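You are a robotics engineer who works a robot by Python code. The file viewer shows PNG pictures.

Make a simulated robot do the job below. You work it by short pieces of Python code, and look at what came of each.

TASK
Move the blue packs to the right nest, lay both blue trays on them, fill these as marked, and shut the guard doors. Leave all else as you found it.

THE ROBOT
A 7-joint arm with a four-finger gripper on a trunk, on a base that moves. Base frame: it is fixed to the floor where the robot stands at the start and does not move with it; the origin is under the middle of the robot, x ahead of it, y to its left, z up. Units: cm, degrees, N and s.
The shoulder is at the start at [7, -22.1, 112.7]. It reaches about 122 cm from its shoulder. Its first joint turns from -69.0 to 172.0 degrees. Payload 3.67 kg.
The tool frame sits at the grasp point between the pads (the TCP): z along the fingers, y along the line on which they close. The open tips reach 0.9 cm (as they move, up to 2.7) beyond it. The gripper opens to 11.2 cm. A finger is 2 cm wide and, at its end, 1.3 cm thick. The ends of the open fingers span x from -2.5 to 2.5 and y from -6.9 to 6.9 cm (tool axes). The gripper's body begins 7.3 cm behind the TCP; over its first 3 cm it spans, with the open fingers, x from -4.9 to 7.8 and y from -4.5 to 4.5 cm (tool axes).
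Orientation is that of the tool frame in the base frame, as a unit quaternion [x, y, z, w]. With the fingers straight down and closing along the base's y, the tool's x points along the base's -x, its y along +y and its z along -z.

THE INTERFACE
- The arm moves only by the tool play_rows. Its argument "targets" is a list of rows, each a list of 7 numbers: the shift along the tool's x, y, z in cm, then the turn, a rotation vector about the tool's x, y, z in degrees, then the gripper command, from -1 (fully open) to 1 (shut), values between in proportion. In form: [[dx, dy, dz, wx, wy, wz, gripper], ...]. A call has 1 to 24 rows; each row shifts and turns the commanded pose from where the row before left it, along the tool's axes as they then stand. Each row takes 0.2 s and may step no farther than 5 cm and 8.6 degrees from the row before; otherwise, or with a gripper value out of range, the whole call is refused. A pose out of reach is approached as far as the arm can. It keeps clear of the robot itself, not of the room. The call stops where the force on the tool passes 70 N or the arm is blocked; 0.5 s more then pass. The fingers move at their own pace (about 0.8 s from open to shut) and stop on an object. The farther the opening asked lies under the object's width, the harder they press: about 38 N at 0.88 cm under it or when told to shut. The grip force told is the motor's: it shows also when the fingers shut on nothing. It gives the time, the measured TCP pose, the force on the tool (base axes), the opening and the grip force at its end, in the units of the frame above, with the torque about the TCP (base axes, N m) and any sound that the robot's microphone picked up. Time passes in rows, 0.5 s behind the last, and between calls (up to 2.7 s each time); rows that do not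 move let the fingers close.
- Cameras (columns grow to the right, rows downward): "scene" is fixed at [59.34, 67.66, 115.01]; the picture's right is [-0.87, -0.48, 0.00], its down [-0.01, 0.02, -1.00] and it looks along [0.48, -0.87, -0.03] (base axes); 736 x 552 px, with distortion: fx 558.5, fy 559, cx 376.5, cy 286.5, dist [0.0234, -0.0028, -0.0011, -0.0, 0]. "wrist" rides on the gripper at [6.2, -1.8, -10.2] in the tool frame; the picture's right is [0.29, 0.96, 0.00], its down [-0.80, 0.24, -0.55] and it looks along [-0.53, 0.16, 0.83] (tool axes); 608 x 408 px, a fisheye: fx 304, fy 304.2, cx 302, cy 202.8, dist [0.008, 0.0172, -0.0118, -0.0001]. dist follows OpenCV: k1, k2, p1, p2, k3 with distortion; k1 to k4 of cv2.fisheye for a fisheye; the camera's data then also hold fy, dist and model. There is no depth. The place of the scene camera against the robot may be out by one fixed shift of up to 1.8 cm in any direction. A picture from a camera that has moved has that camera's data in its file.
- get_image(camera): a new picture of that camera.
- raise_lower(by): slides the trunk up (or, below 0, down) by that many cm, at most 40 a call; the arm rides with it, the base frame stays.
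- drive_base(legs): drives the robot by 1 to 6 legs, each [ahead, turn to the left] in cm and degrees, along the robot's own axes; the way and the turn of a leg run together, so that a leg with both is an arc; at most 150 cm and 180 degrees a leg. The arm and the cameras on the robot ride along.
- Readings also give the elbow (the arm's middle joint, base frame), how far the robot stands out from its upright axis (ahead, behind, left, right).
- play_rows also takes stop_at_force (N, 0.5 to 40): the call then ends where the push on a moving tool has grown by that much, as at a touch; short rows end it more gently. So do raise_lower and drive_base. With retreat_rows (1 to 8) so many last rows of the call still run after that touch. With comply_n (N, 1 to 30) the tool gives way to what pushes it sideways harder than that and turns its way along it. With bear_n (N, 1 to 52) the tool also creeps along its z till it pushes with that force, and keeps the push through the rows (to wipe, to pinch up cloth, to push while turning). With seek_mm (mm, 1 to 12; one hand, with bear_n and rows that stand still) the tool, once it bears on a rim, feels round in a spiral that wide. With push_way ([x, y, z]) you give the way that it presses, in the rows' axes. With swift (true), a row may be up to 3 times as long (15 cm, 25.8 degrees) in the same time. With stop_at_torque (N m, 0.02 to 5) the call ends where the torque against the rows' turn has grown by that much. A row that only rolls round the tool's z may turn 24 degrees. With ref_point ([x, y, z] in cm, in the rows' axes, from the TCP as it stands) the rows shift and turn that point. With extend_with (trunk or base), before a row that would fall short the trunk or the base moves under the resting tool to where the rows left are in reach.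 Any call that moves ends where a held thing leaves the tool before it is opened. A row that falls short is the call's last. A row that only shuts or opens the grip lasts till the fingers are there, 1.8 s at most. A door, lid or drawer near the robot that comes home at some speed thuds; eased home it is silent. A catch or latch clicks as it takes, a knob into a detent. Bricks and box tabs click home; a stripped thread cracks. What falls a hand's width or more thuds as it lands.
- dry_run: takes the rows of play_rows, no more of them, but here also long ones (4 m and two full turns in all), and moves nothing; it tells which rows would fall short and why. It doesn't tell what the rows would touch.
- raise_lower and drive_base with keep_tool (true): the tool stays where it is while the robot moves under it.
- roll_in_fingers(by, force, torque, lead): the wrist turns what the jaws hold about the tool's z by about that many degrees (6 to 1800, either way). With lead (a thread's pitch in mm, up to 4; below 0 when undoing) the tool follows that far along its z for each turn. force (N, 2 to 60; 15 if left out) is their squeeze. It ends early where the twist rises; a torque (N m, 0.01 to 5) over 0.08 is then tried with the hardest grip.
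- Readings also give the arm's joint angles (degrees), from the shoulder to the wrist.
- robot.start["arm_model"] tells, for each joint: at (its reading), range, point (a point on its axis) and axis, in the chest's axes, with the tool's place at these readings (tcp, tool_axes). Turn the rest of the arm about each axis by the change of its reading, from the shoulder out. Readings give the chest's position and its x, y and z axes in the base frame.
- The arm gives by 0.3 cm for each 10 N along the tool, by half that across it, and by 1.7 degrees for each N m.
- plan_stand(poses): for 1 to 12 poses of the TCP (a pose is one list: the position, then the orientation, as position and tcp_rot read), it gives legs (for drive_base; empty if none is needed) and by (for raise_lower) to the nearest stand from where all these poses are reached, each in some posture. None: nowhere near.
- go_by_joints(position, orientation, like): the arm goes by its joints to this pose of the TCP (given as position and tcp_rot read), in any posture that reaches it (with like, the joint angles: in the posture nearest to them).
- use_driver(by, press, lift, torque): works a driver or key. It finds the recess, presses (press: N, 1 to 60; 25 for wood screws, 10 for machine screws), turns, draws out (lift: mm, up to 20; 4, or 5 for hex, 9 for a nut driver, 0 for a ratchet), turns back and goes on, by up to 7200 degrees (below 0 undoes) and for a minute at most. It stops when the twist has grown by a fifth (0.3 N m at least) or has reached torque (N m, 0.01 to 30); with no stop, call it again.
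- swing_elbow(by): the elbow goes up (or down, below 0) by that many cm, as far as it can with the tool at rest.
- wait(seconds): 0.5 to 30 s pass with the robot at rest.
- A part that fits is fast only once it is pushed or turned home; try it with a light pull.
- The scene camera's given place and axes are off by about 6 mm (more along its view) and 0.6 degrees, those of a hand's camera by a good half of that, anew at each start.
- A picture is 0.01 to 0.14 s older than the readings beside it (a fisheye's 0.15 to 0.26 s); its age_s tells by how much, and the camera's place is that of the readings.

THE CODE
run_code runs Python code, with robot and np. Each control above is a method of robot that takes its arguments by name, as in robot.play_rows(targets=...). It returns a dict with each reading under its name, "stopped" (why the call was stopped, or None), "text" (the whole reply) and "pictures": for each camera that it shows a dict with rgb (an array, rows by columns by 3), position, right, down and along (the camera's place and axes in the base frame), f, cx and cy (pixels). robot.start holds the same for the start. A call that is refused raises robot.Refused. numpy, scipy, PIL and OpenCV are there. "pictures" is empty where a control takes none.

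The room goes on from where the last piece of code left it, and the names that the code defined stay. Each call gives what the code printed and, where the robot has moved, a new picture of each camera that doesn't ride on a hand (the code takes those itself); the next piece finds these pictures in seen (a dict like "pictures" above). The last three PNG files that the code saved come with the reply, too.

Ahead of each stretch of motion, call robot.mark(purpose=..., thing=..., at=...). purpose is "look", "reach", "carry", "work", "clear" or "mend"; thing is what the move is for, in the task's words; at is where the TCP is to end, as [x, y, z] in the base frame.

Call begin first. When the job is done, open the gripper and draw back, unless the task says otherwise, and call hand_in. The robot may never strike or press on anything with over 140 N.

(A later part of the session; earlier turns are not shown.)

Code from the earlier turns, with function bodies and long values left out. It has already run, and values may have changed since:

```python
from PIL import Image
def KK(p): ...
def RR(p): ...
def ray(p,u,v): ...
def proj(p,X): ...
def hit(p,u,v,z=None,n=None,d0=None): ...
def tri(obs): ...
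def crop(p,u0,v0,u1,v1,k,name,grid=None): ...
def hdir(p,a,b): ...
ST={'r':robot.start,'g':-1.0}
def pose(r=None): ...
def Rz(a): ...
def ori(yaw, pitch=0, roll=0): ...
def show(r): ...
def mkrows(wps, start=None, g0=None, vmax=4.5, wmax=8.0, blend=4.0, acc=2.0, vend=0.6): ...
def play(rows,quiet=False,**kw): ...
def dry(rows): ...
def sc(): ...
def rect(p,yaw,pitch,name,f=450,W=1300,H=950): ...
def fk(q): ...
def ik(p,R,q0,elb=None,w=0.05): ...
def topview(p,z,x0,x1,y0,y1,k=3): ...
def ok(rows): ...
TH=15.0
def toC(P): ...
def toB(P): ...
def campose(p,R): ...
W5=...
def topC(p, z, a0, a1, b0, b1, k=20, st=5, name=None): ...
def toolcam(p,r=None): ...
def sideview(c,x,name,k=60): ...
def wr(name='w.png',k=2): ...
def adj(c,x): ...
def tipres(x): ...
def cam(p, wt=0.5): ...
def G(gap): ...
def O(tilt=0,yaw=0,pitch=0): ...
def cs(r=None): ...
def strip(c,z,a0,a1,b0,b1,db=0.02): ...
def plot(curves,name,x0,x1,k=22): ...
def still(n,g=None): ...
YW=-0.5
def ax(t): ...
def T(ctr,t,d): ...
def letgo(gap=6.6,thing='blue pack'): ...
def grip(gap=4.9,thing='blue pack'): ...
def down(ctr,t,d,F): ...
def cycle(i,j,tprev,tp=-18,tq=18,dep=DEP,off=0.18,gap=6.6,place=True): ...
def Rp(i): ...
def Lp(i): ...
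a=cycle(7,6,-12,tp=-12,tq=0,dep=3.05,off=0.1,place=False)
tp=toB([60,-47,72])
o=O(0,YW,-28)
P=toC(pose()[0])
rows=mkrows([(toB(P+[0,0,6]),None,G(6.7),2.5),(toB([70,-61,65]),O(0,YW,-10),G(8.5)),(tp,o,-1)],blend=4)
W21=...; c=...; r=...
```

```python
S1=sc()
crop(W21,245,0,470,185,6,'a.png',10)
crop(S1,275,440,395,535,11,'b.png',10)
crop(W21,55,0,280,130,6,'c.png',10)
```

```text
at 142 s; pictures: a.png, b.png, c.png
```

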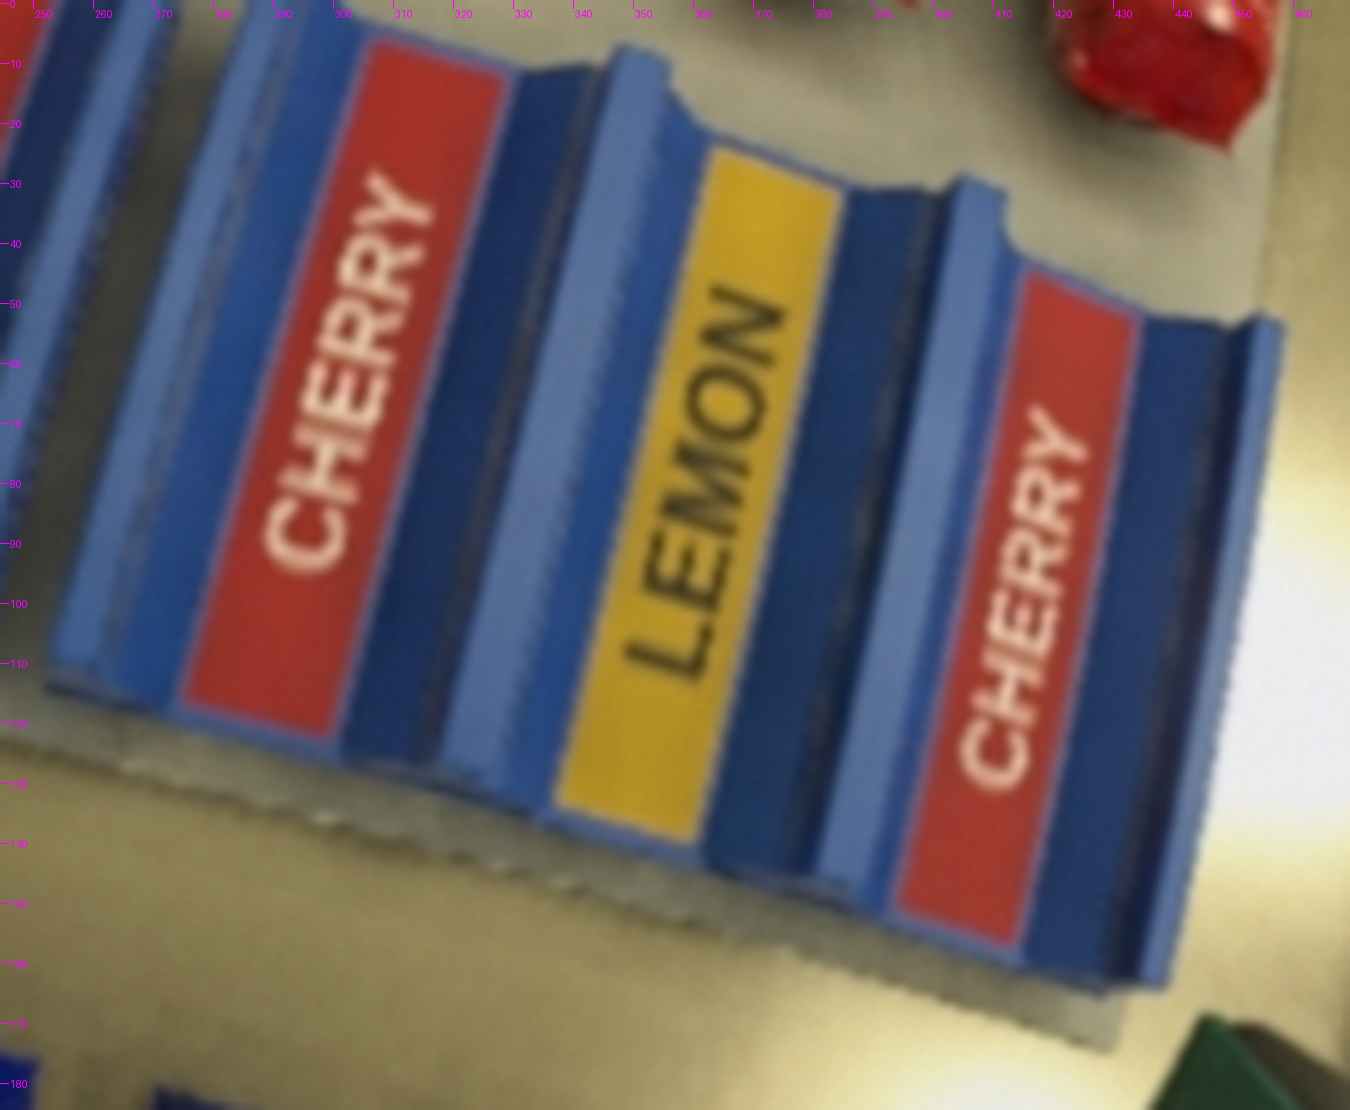

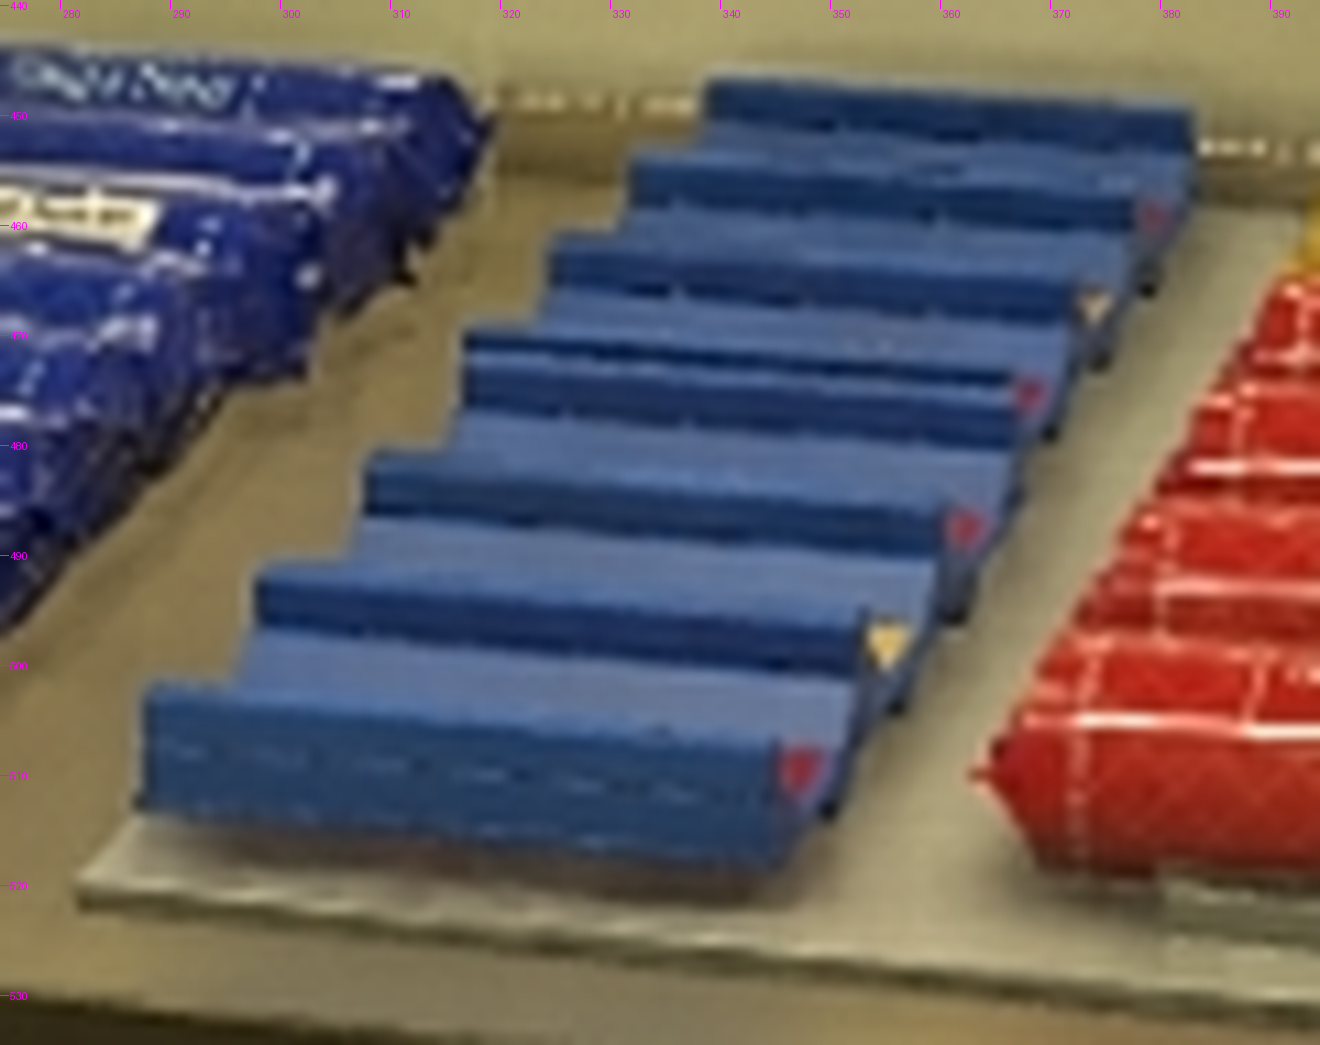

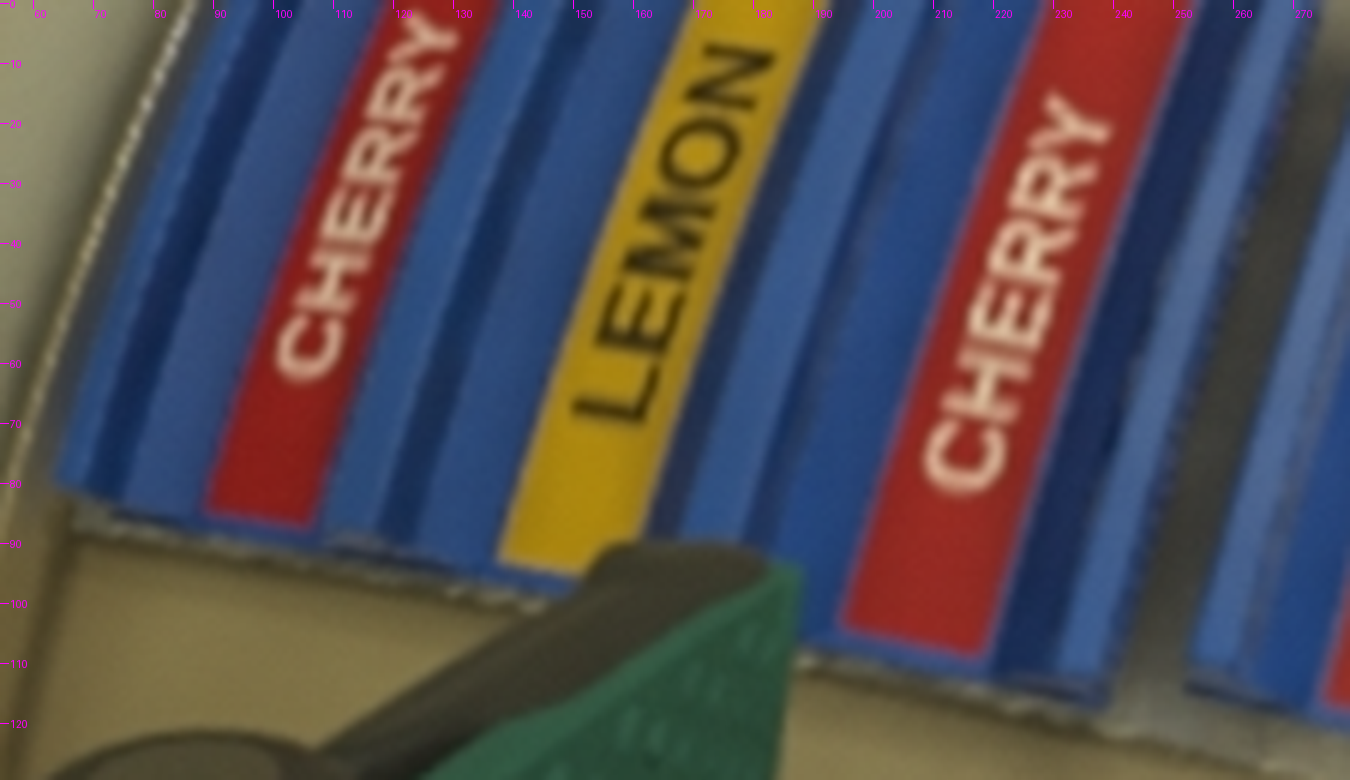

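```python
c21=cam(W21); c5=cam(W5)
for k,obs in {'FLtop':[(c21,437,164),(c5,360,61.5)],'FLtop+scene':[(c21,437,164),(c5,360,61.5),(S1,287.5,502)],'FRtop':[(c21,458.5,53),(S1,345,507.3)],
 'label0 LF':[(c21,413,157.5),(c5,348.3,55.5)],'label0 LB':[(c21,393,150.5),(c5,336,50.5)],'BLtop':[(c21,63,79),(c5,198.5,14)],'pad':[(c21,429.5,174.5),(c5,366,70.5)],'lab3':[(c21,194.5,103.5),(c5,248.5,26.5)],'lab3b':[(c21,218.5,109),(c5,255,28.5)]}.items():
    X,e=tri(obs); print(k,toC(X),e)
nA=Rz(TH).apply([1,0,0])
def onA(c,u,v,a): return toC(hit(c,u,v,n=nA,d0=nA@toB([a,0,0])))
aL=toC(tri([(c21,437,164),(c5,360,61.5)])[0])[0]
prof=[(305,3.5),(331,11),(343,10),(347,7),(356,9),(356.3,14),(361,20.5),(386.5,30.5),(399,31),(401,31.5),(404.5,28),(412,31),(411.5,37),(414.5,42),(435.5,51.5),(447.5,53),(450,54),(453.5,51.5),(458.5,53)]
for aR in (35.5,36.0,36.5):
    print(aR); print(np.array([onA(c21,*p,aR)[1:] for p in prof]).T)
```

```text
FLtop [ 53.09 -25.61  45.72] [0.38, 0.38]
FLtop+scene [ 53.25 -25.77  46.79] [0.56, 0.7, 0.5]
FRtop [ 35.69 -26.34  47.33] [0.08, 0.08]
label0 LF [ 52.91 -29.15  44.69] [0.11, 0.11]
label0 LB [ 52.84 -32.43  44.65] [0.09, 0.09]
BLtop [ 54.11 -78.66  48.35] [0.17, 0.17]
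pad [ 54.28 -24.69  42.83] [0.14, 0.14]
lab3 [ 53.77 -59.66  45.09] [0.14, 0.14]
lab3b [ 53.94 -56.21  46.02] [0.15, 0.15]
35.5
[[-49.53 -45.72 -44.27 -44.   -42.79 -42.36 -41.24 -37.2  -35.72 -35.44 -35.48 -34.31 -33.58 -32.54 -28.79 -27.31 -26.89 -27.   -26.25]
 [ 44.34  44.4   45.7   46.81  47.08  45.84  44.56  44.44  45.67  45.76  47.03  47.1   45.49  44.49  44.51  45.69  45.76  46.88  47.16]]
36.0
[[-49.52 -45.79 -44.38 -44.11 -42.92 -42.51 -41.41 -37.45 -36.   -35.73 -35.77 -34.63 -33.9  -32.89 -29.22 -27.77 -27.35 -27.47 -26.73]
 [ 45.17  45.23  46.5   47.58  47.85  46.64  45.38  45.27  46.47  46.56  47.81  47.87  46.3   45.31  45.33  46.49  46.56  47.66  47.93]]
36.5
[[-49.51 -45.86 -44.48 -44.22 -43.06 -42.65 -41.58 -37.7  -36.29 -36.02 -36.06 -34.94 -34.23 -33.24 -29.65 -28.23 -27.82 -27.93 -27.22]
 [ 46.    46.05  47.3   48.36  48.62  47.44  46.2   46.1   47.27  47.36  48.58  48.64  47.1   46.14  46.16  47.29  47.36  48.43  48.7 ]]
at 142 s; pictures: none, as the robot has not moved
```

```python
print('keels',[onA(S1,*uv,35.7) for uv in [(350,514),(356.3,504.5),(361.3,496.3),(370,479.5),(374.5,473),(379,466.5)]])
robot.mark(purpose='reach',thing='blue tray (shift the base)',at=pose()[0].tolist())
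r=robot.drive_base(legs=[[0,46],[-29,0],[0,-46]],keep_tool=True); ST['r']=r; show(r); cs()
print(toC([*r['robot x, y, heading'][:2],0]))
W22=wr('w.png')
```

```text
keels [array([ 35.7 , -31.1 ,  43.34]), array([ 35.7 , -37.83,  43.42]), array([ 35.7 , -43.57,  43.69]), array([ 35.7 , -54.49,  45.07]), array([ 35.7 , -60.67,  45.09]), array([ 35.7 , -67.26,  45.11])]
t 161.9 stop None p [172.8, -81.07, 72.11] F [0.2, 0.2, 0.5] M [-0.02, -0.02, 0.0] gap 10.95 0.1 
   q [117.7, -9.7, -50.8, 111.5, 35.7, -37.3, -104.4] elb [196.59, -42.94, 121.1] base [158.84, -1.49, -31.1] out [66.7, 28.0, 30.0, 67.7] trunk [-44.0, 40.0]
  cell [ 59.64 -47.11  72.11] tilt,-pitch,yaw [ 0.18 27.97 -0.52] elbow [ 92.49 -16.44 121.1 ]
[66.75 33.37  0.  ]
at 162 s; pictures: scene, w.png
```

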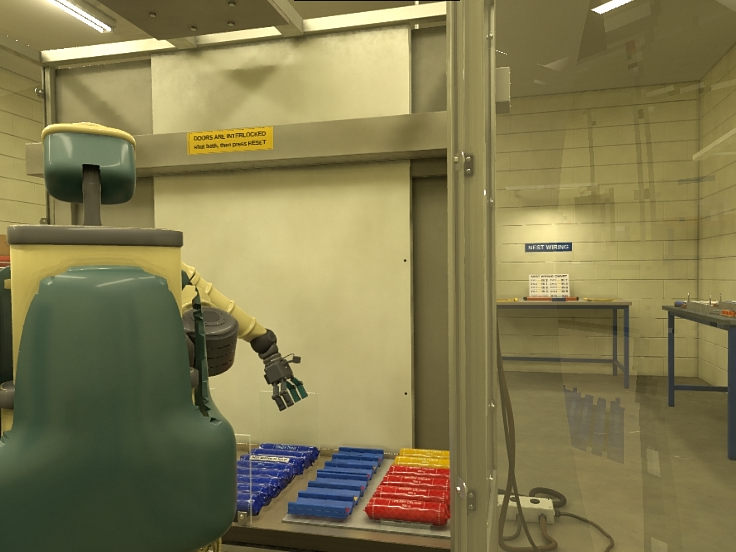

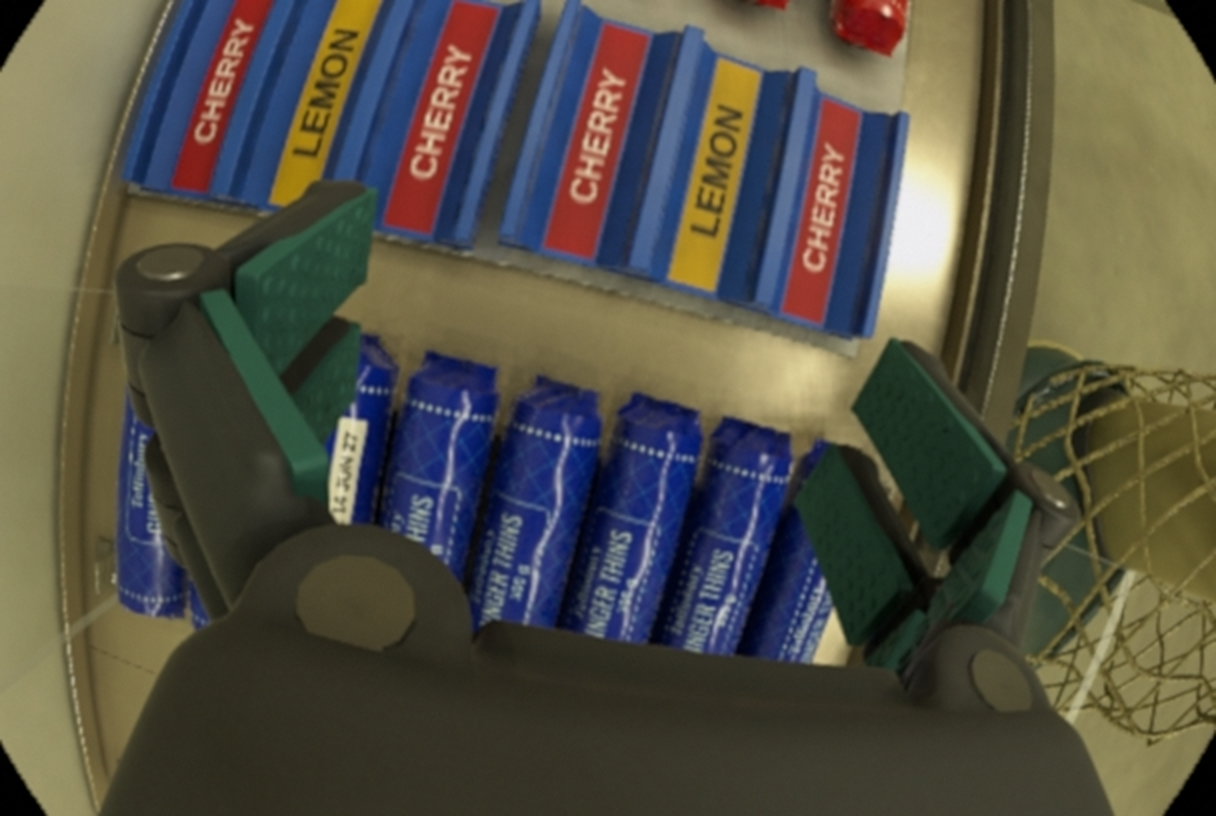

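```python
c22=cam(W22)
A=topC(c21,45.3,30,70,-82,-22,14); B=topC(c22,45.3,30,70,-82,-22,14); Image.fromarray(np.hstack([A,B])).save('a.png')
tp=toB([44.5,-39.2,54.5])
rows=mkrows([(toB([46,-40,61]),O(0,YW,-4),G(10.8)),(tp,O(0,YW),G(10.6),2.5)],blend=3)
if ok(rows):
    robot.mark(purpose='reach',thing='blue tray',at=toB([44.5,-39.2,48]).tolist())
    r=play(rows); cs(); W23=wr('w.png'); c23=cam(W23); print(toC(c23['position']))
    topC(c23,45.3,32,62,-66,-20,26,st=2,name='b.png')
```

```text
t 164.9 stop None p [156.02, -77.44, 54.22] F [0.1, -0.6, -0.5] M [0.02, 0.01, 0.02] gap 10.67 0.1 
   q [134.7, 40.7, -39.2, 117.9, 50.6, -6.8, -149.7] elb [160.1, -69.79, 123.81] base [158.84, -1.49, -31.1] out [45.0, 28.0, 30.0, 74.6] trunk [-44.0, 40.0]
   > joints allow a turn about the tool's z of: [340.0, -140.0]
  cell [ 44.37 -39.26  54.22] tilt,-pitch,yaw [-0.08  0.24 -0.3 ] elbow [ 50.29 -32.93 123.81]
[ 38.39 -41.27  64.35]
at 165 s; pictures: scene, a.png, w.png, b.png
```

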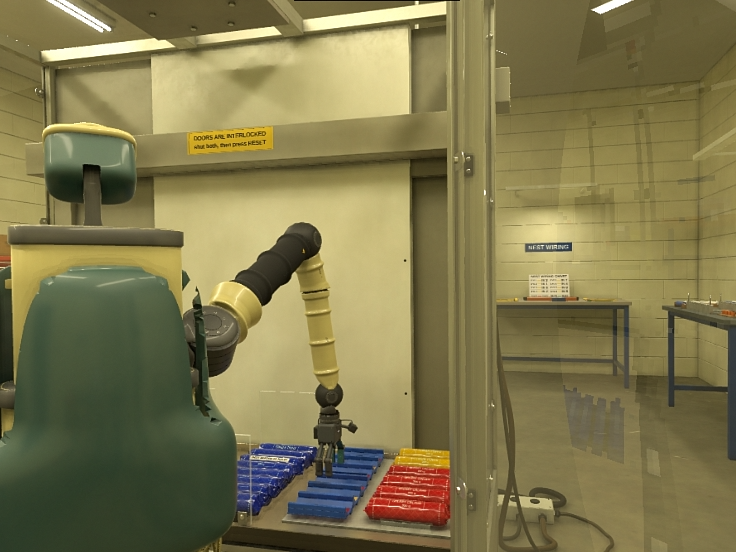

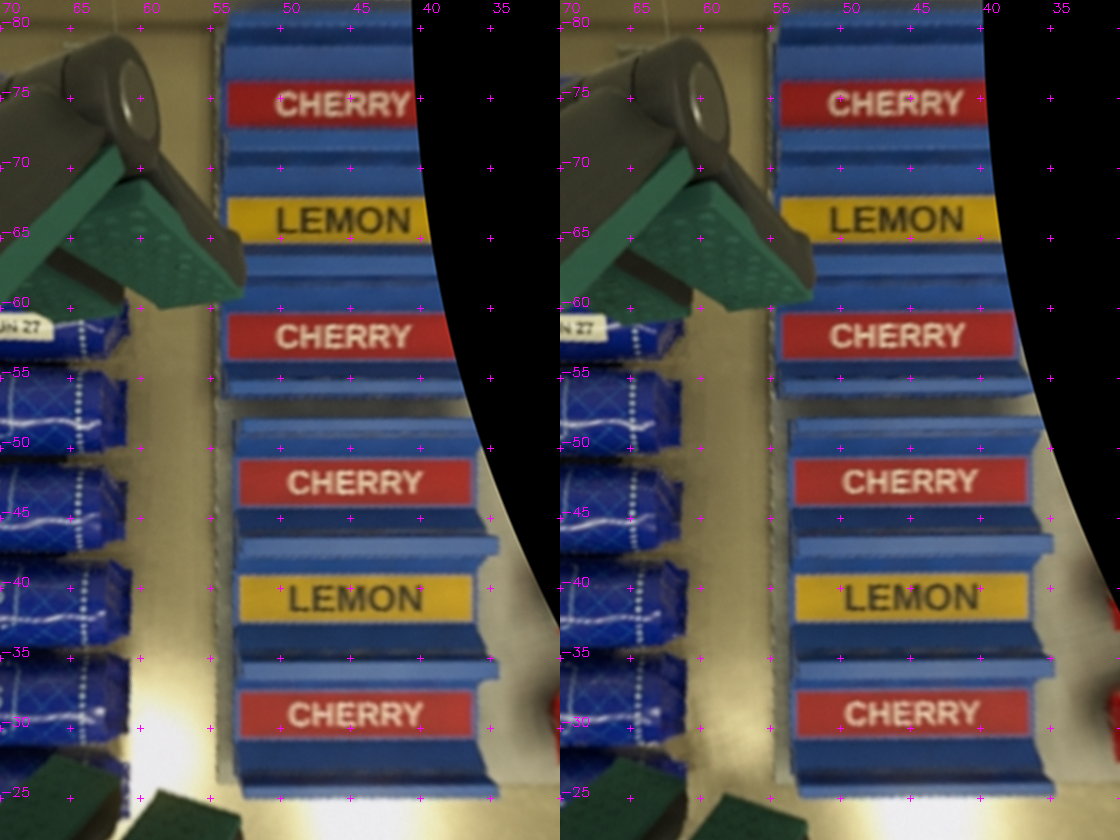

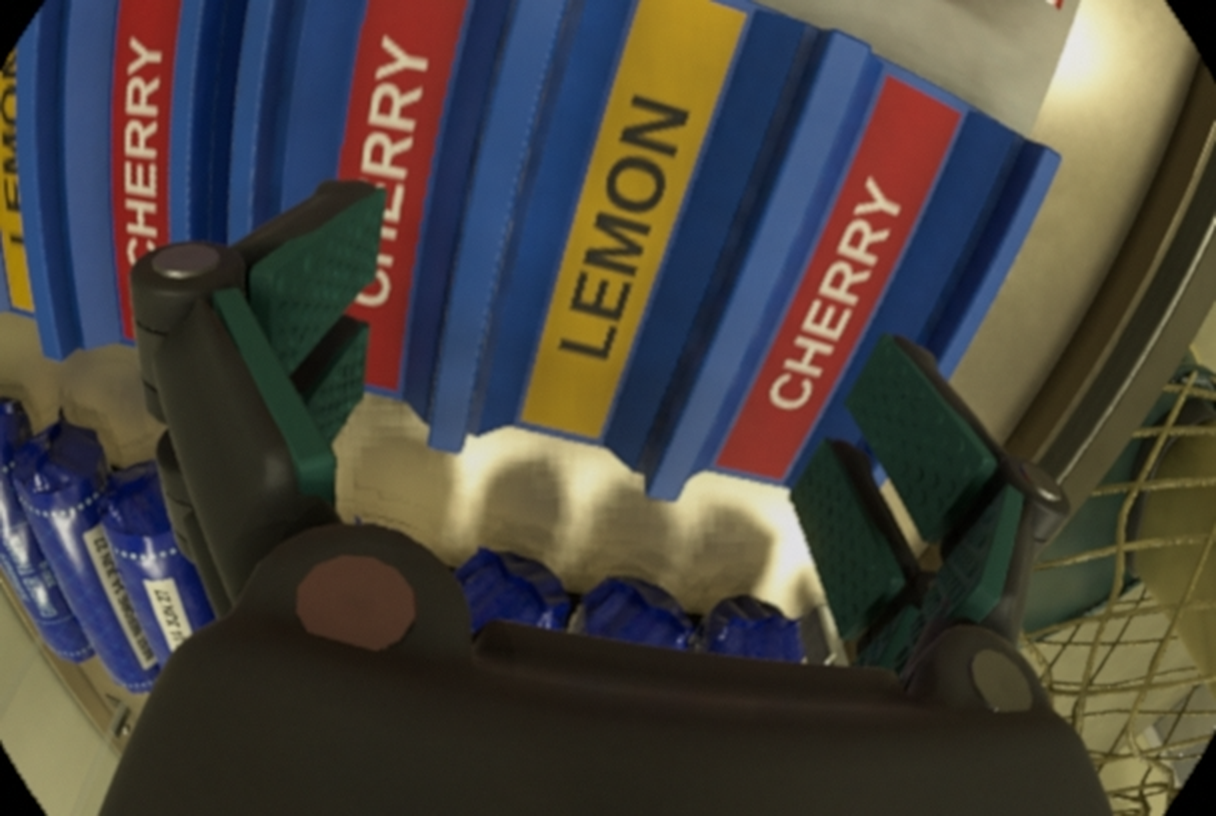

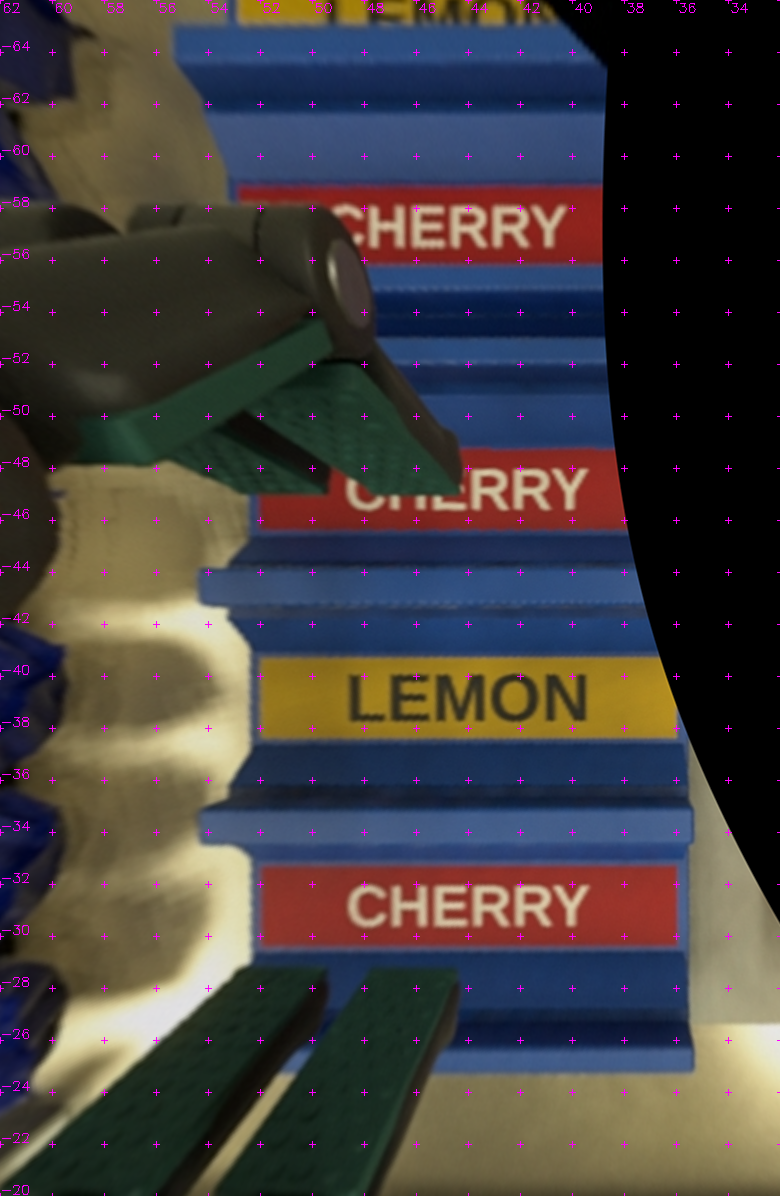

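```python
g0=np.array([44.3,-39.02,46.95])
r=play(mkrows([(toB(g0+[0,0,1.6]),O(0,-0.2),G(10.7),2.0),(toB(g0),O(0,-0.2),G(10.7),0.5)],blend=0,vend=0.4),stop_at_force=4); cs()
r=play([[0,0,0,0,0,0,G(9.0)]]); cs(); W24=wr('w.png')
```

```text
t 168.3 stop None p [155.8, -77.31, 46.99] F [-0.6, -0.6, 0.1] M [-0.02, 0.0, -0.04] gap 10.67 0.0 
   q [128.6, 48.9, -31.9, 113.4, 47.6, -1.3, -149.2] elb [156.48, -73.04, 116.88] base [158.84, -1.49, -31.1] out [43.9, 28.0, 30.0, 74.6] trunk [-44.0, 40.0]
   > joints allow a turn about the tool's z of: [350.0, -230.0]
  cell [ 44.19 -39.08  46.99] tilt,-pitch,yaw [ 0.1  -0.13 -0.52] elbow [ 45.95 -35.13 116.88]
t 168.8 stop None p [156.1, -77.28, 47.35] F [-0.7, 2.1, 7.7] M [-0.51, -0.13, 0.05] gap 9.92 35.7 
   q [128.7, 48.4, -32.1, 113.6, 47.7, -1.4, -149.1] elb [156.67, -72.75, 117.58] base [158.84, -1.49, -31.1] out [44.0, 28.0, 30.0, 74.6] trunk [-44.0, 40.0]
   > mean force: [-0.09, 0.32, 5.8]
   > joints allow a turn about the tool's z of: [350.0, -230.0]
  cell [ 44.49 -39.13  47.35] tilt,-pitch,yaw [ 0.    0.   -0.52] elbow [ 46.21 -34.9  117.58]
at 169 s; pictures: scene, w.png
```

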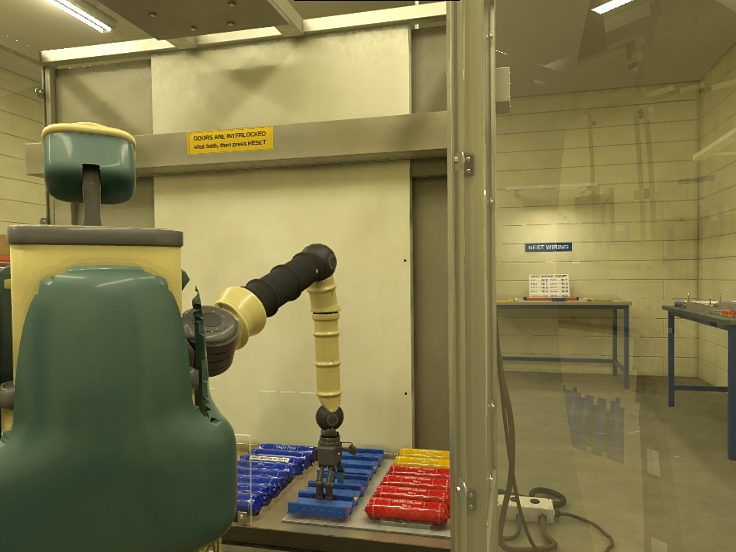

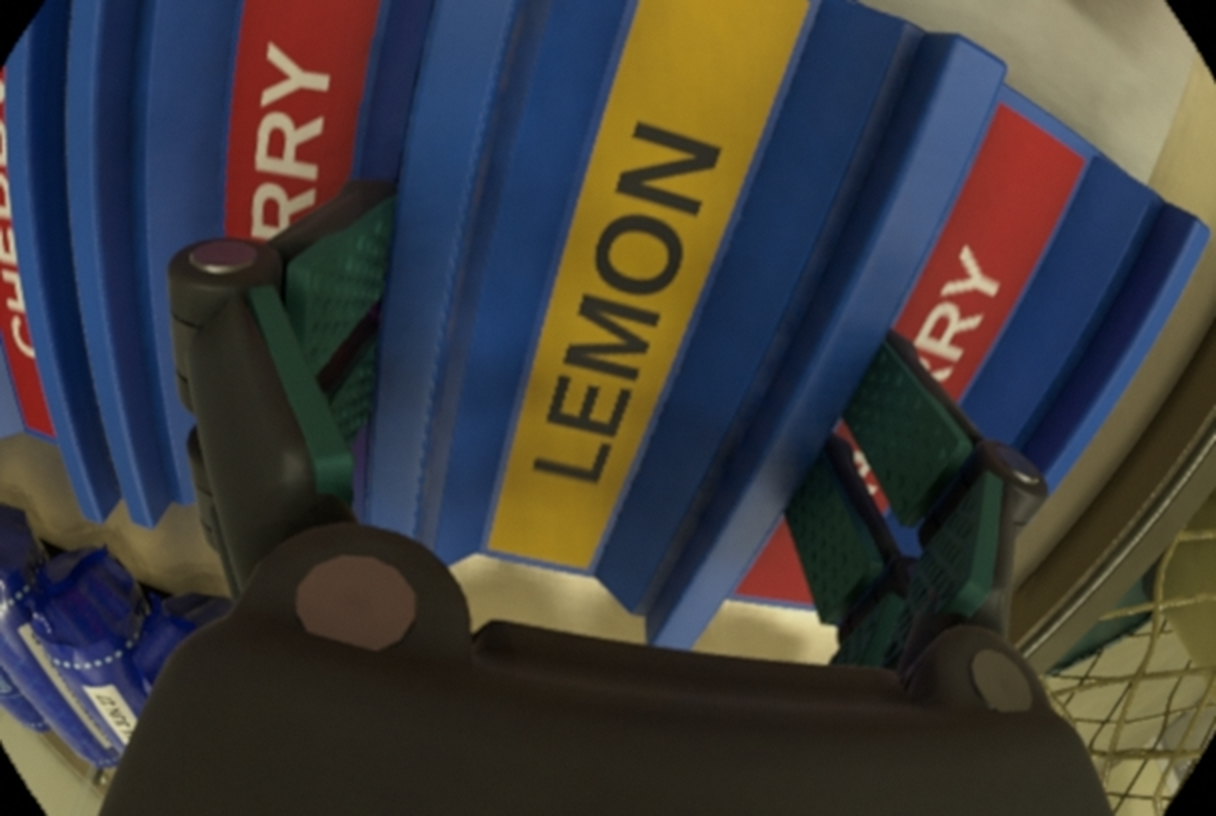

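```python
P=toC(pose()[0])
rows=mkrows([(toB(P+[0,0,2]),None,None,1.0),(toB(P+[0.5,0.3,10]),None,None,2.5),(toB([70,-36.3,57.3]),O(0,YW),None,3.5),(toB([73.3,-35.8,55.3]),O(0,YW),None,2.0)],blend=2.5,acc=1.0)
if ok(rows):
    robot.mark(purpose='carry',thing='blue tray',at=toB([73.3,-35.8,52.5]).tolist())
    r=play(rows+still(2)); cs(); W25=wr('w.png'); c=cam(W25); print(toC(c['position']))
    topC(c,45.85,58,94,-62,-16,24,st=2,name='a.png')
```

```text
t 172.7 stop None p [183.06, -66.56, 55.06] F [-0.7, 0.0, -3.3] M [0.02, 0.04, 0.03] gap 9.92 34.0 
   q [124.8, 15.6, -16.8, 120.4, 60.8, -6.2, -128.3] elb [182.69, -58.76, 124.74] base [158.84, -1.49, -31.1] out [60.9, 28.0, 30.0, 51.5] trunk [-44.0, 40.0]
   > mean force: [0.3, 0.03, -3.03]
   > joints allow a turn about the tool's z of: [320.0, -180.0]
  cell [ 73.3  -35.75  55.06] tilt,-pitch,yaw [ 0.07 -0.36 -0.52] elbow [ 74.97 -28.12 124.74]
[ 67.14 -37.71  65.14]
at 173 s; pictures: scene, w.png, a.png
```

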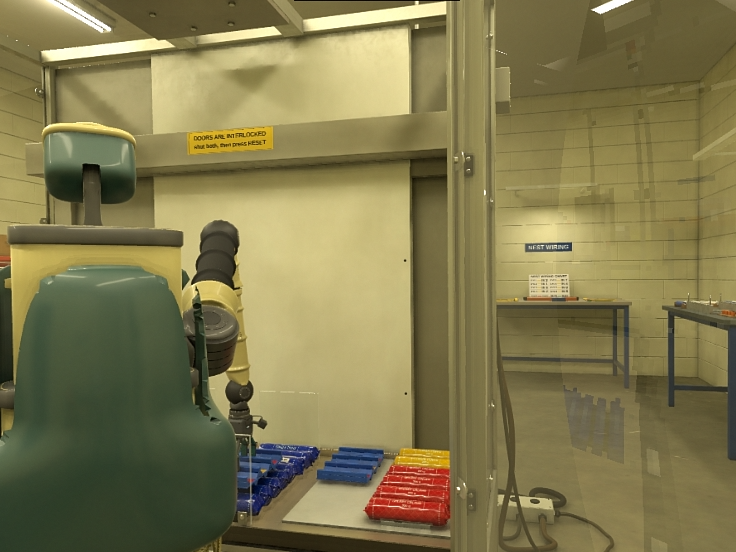

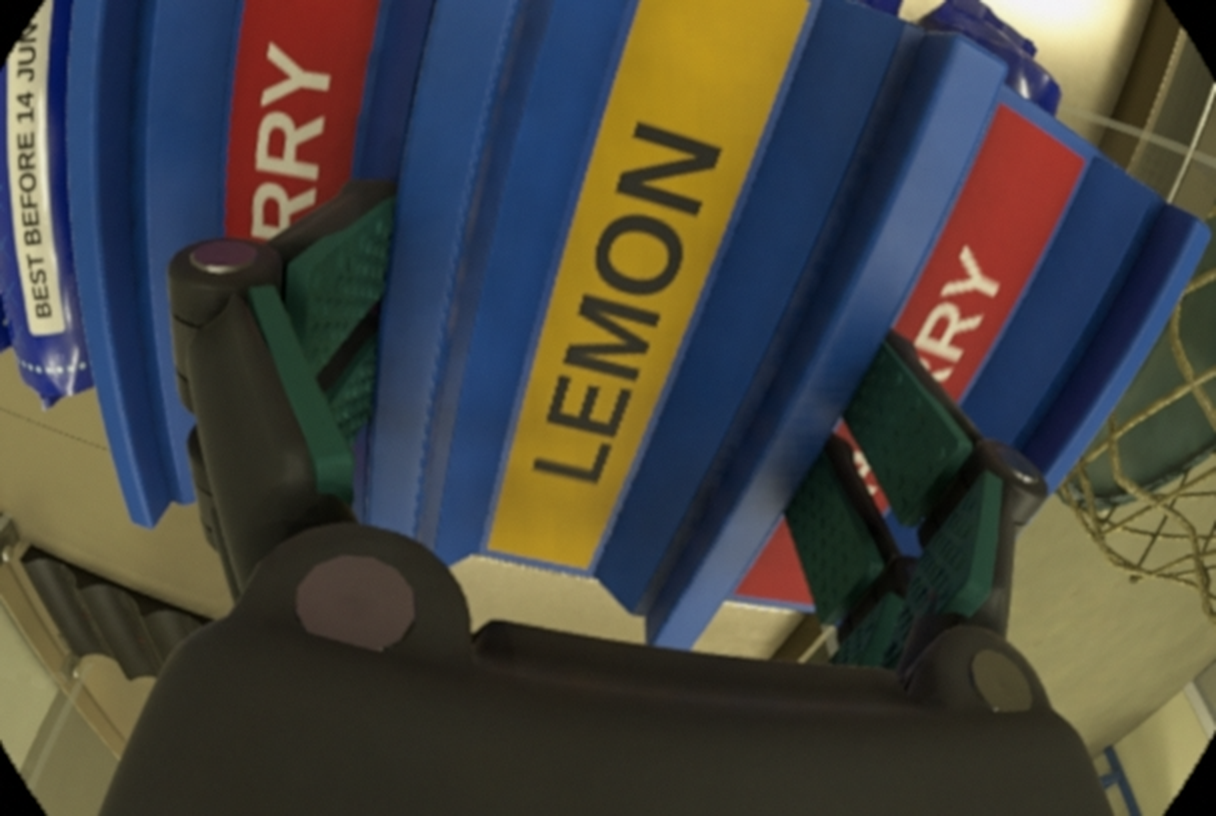

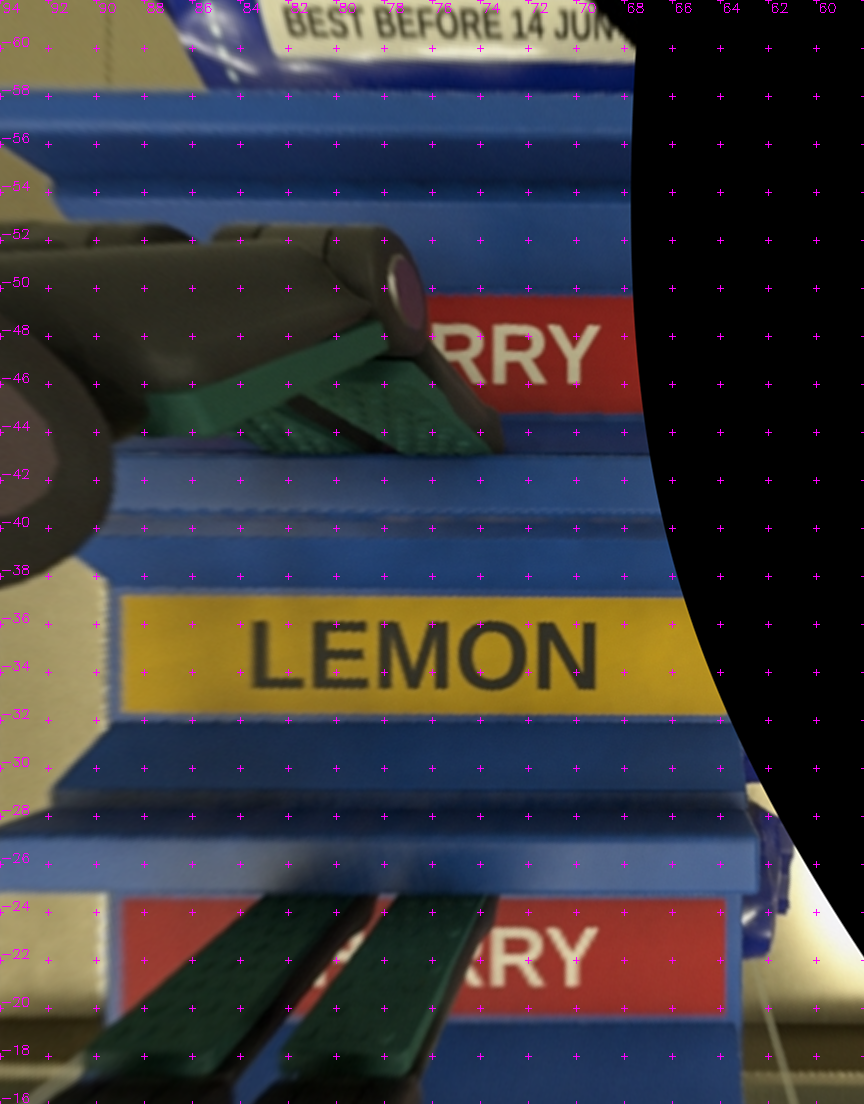

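```python
r=play(mkrows([(toB([73.3,-35.75,53.8]),O(0,YW),None,1.0),(toB([73.3,-35.75,51.6]),O(0,YW),None,0.4)],blend=0,vend=0.4),stop_at_force=5); cs(); W26=wr('w.png')
crop(sc(),220,420,340,530,9,'a.png',10)
```

```text
t 174.8 stop stopped in row 7: the force on the tool changed by as much as was asked; the commanded pose now lies on the row's line, as far along as the tool got p [182.91, -66.69, 52.37] F [-0.5, -1.3, -3.8] M [0.03, 0.02, 0.06] gap 9.92 34.6 
   q [122.0, 18.0, -14.5, 118.7, 59.8, -3.2, -128.0] elb [181.96, -61.06, 122.04] base [158.84, -1.49, -31.1] out [61.4, 28.0, 30.0, 51.5] trunk [-44.1, 39.9]
   > joints allow a turn about the tool's z of: [320.0, -260.0]
   > stopped in row 7: the force on the tool changed by as much as was asked; the commanded pose now lies on the row's line, as far along as the tool got
  cell [ 73.13 -35.84  52.37] tilt,-pitch,yaw [ 0.03  0.23 -0.41] elbow [ 73.67 -30.15 122.04]
at 175 s; pictures: scene, w.png, a.png
```

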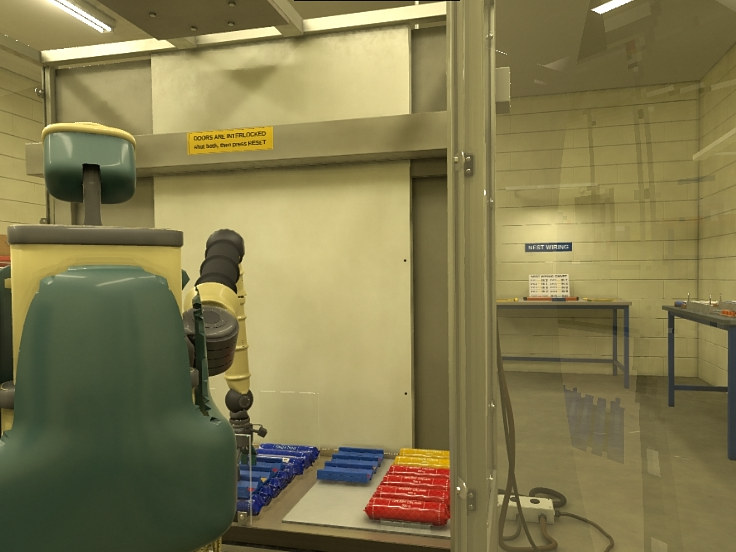

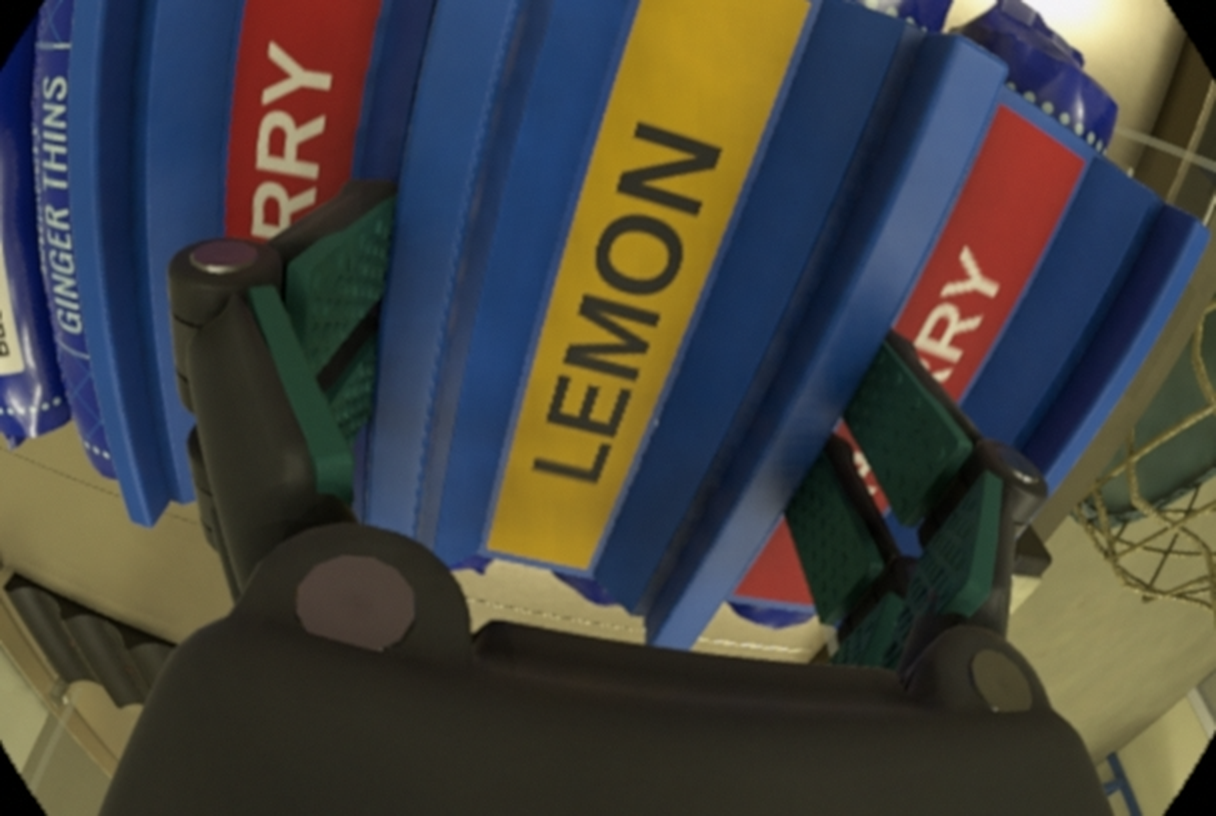

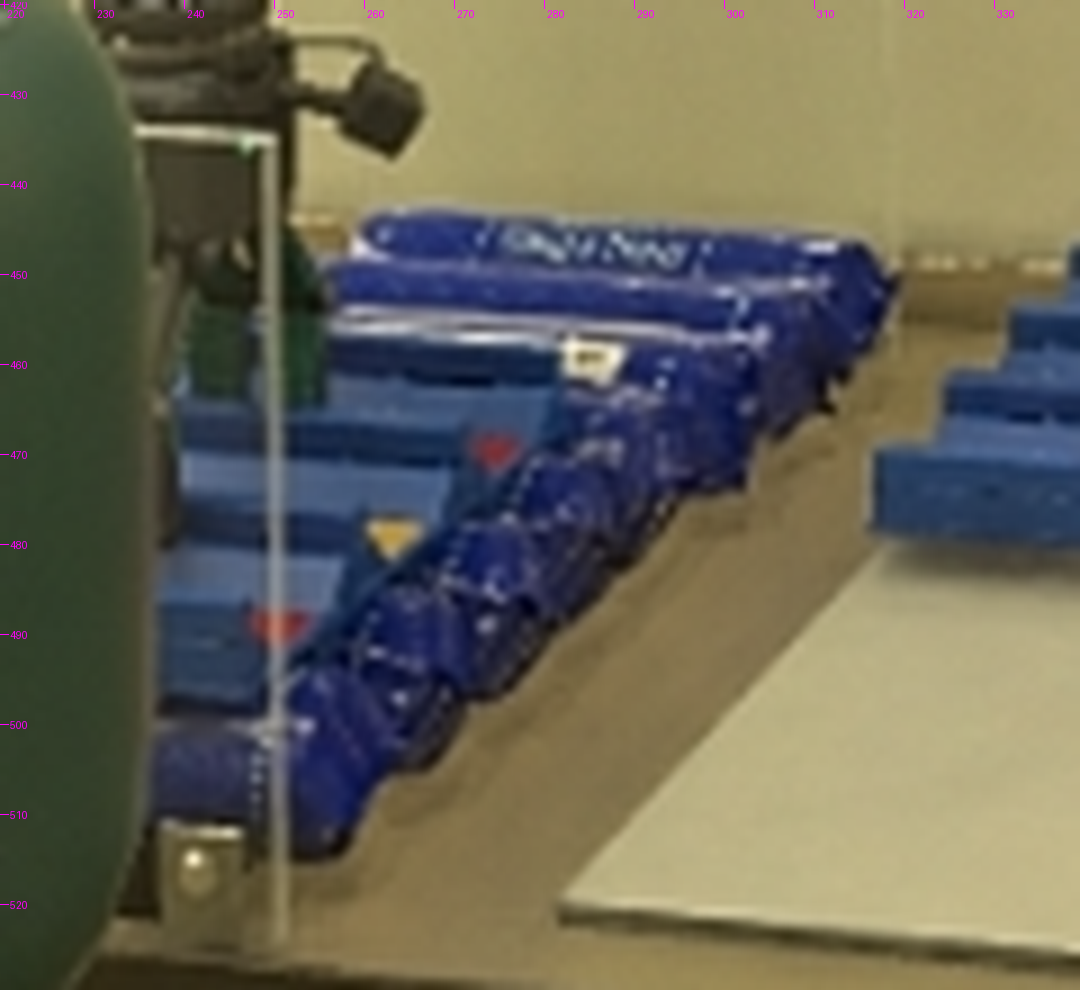

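```python
letgo(10.7,'blue tray')
P=toC(pose()[0]); tp=toB([45.2,-66.85,52.5])
rows=mkrows([(toB(P+[0,0,5.5]),None,G(10.7),2.5),(toB([48,-64,57]),O(0,-0.2),None),(tp,O(0,-0.2),None,2.5)],blend=3)
if ok(rows):
    robot.mark(purpose='reach',thing='blue tray',at=toB([45.2,-66.85,47.1]).tolist())
    r=play(rows); cs(); W27=wr('w.png'); c=cam(W27); print(toC(c['position']))
    topC(c,46.65,32,62,-84,-48,28,st=2,name='a.png')
```

```text
t 179.5 stop None p [163.81, -103.85, 52.36] F [0.7, 0.5, -1.0] M [0.01, -0.01, -0.01] gap 10.69 0.0 
   q [107.6, 33.6, -38.2, 74.5, 44.5, -41.0, -124.6] elb [172.95, -71.44, 108.94] base [158.84, -1.49, -31.1] out [63.9, 28.0, 30.0, 93.3] trunk [-44.1, 39.9]
   > joints allow a turn about the tool's z of: [310.0, -110.0]
  cell [ 45.06 -66.79  52.36] tilt,-pitch,yaw [-0.14 -0.21 -0.41] elbow [ 62.28 -37.85 108.94]
[ 39.   -68.76  62.43]
at 179 s; pictures: scene, w.png, a.png
```

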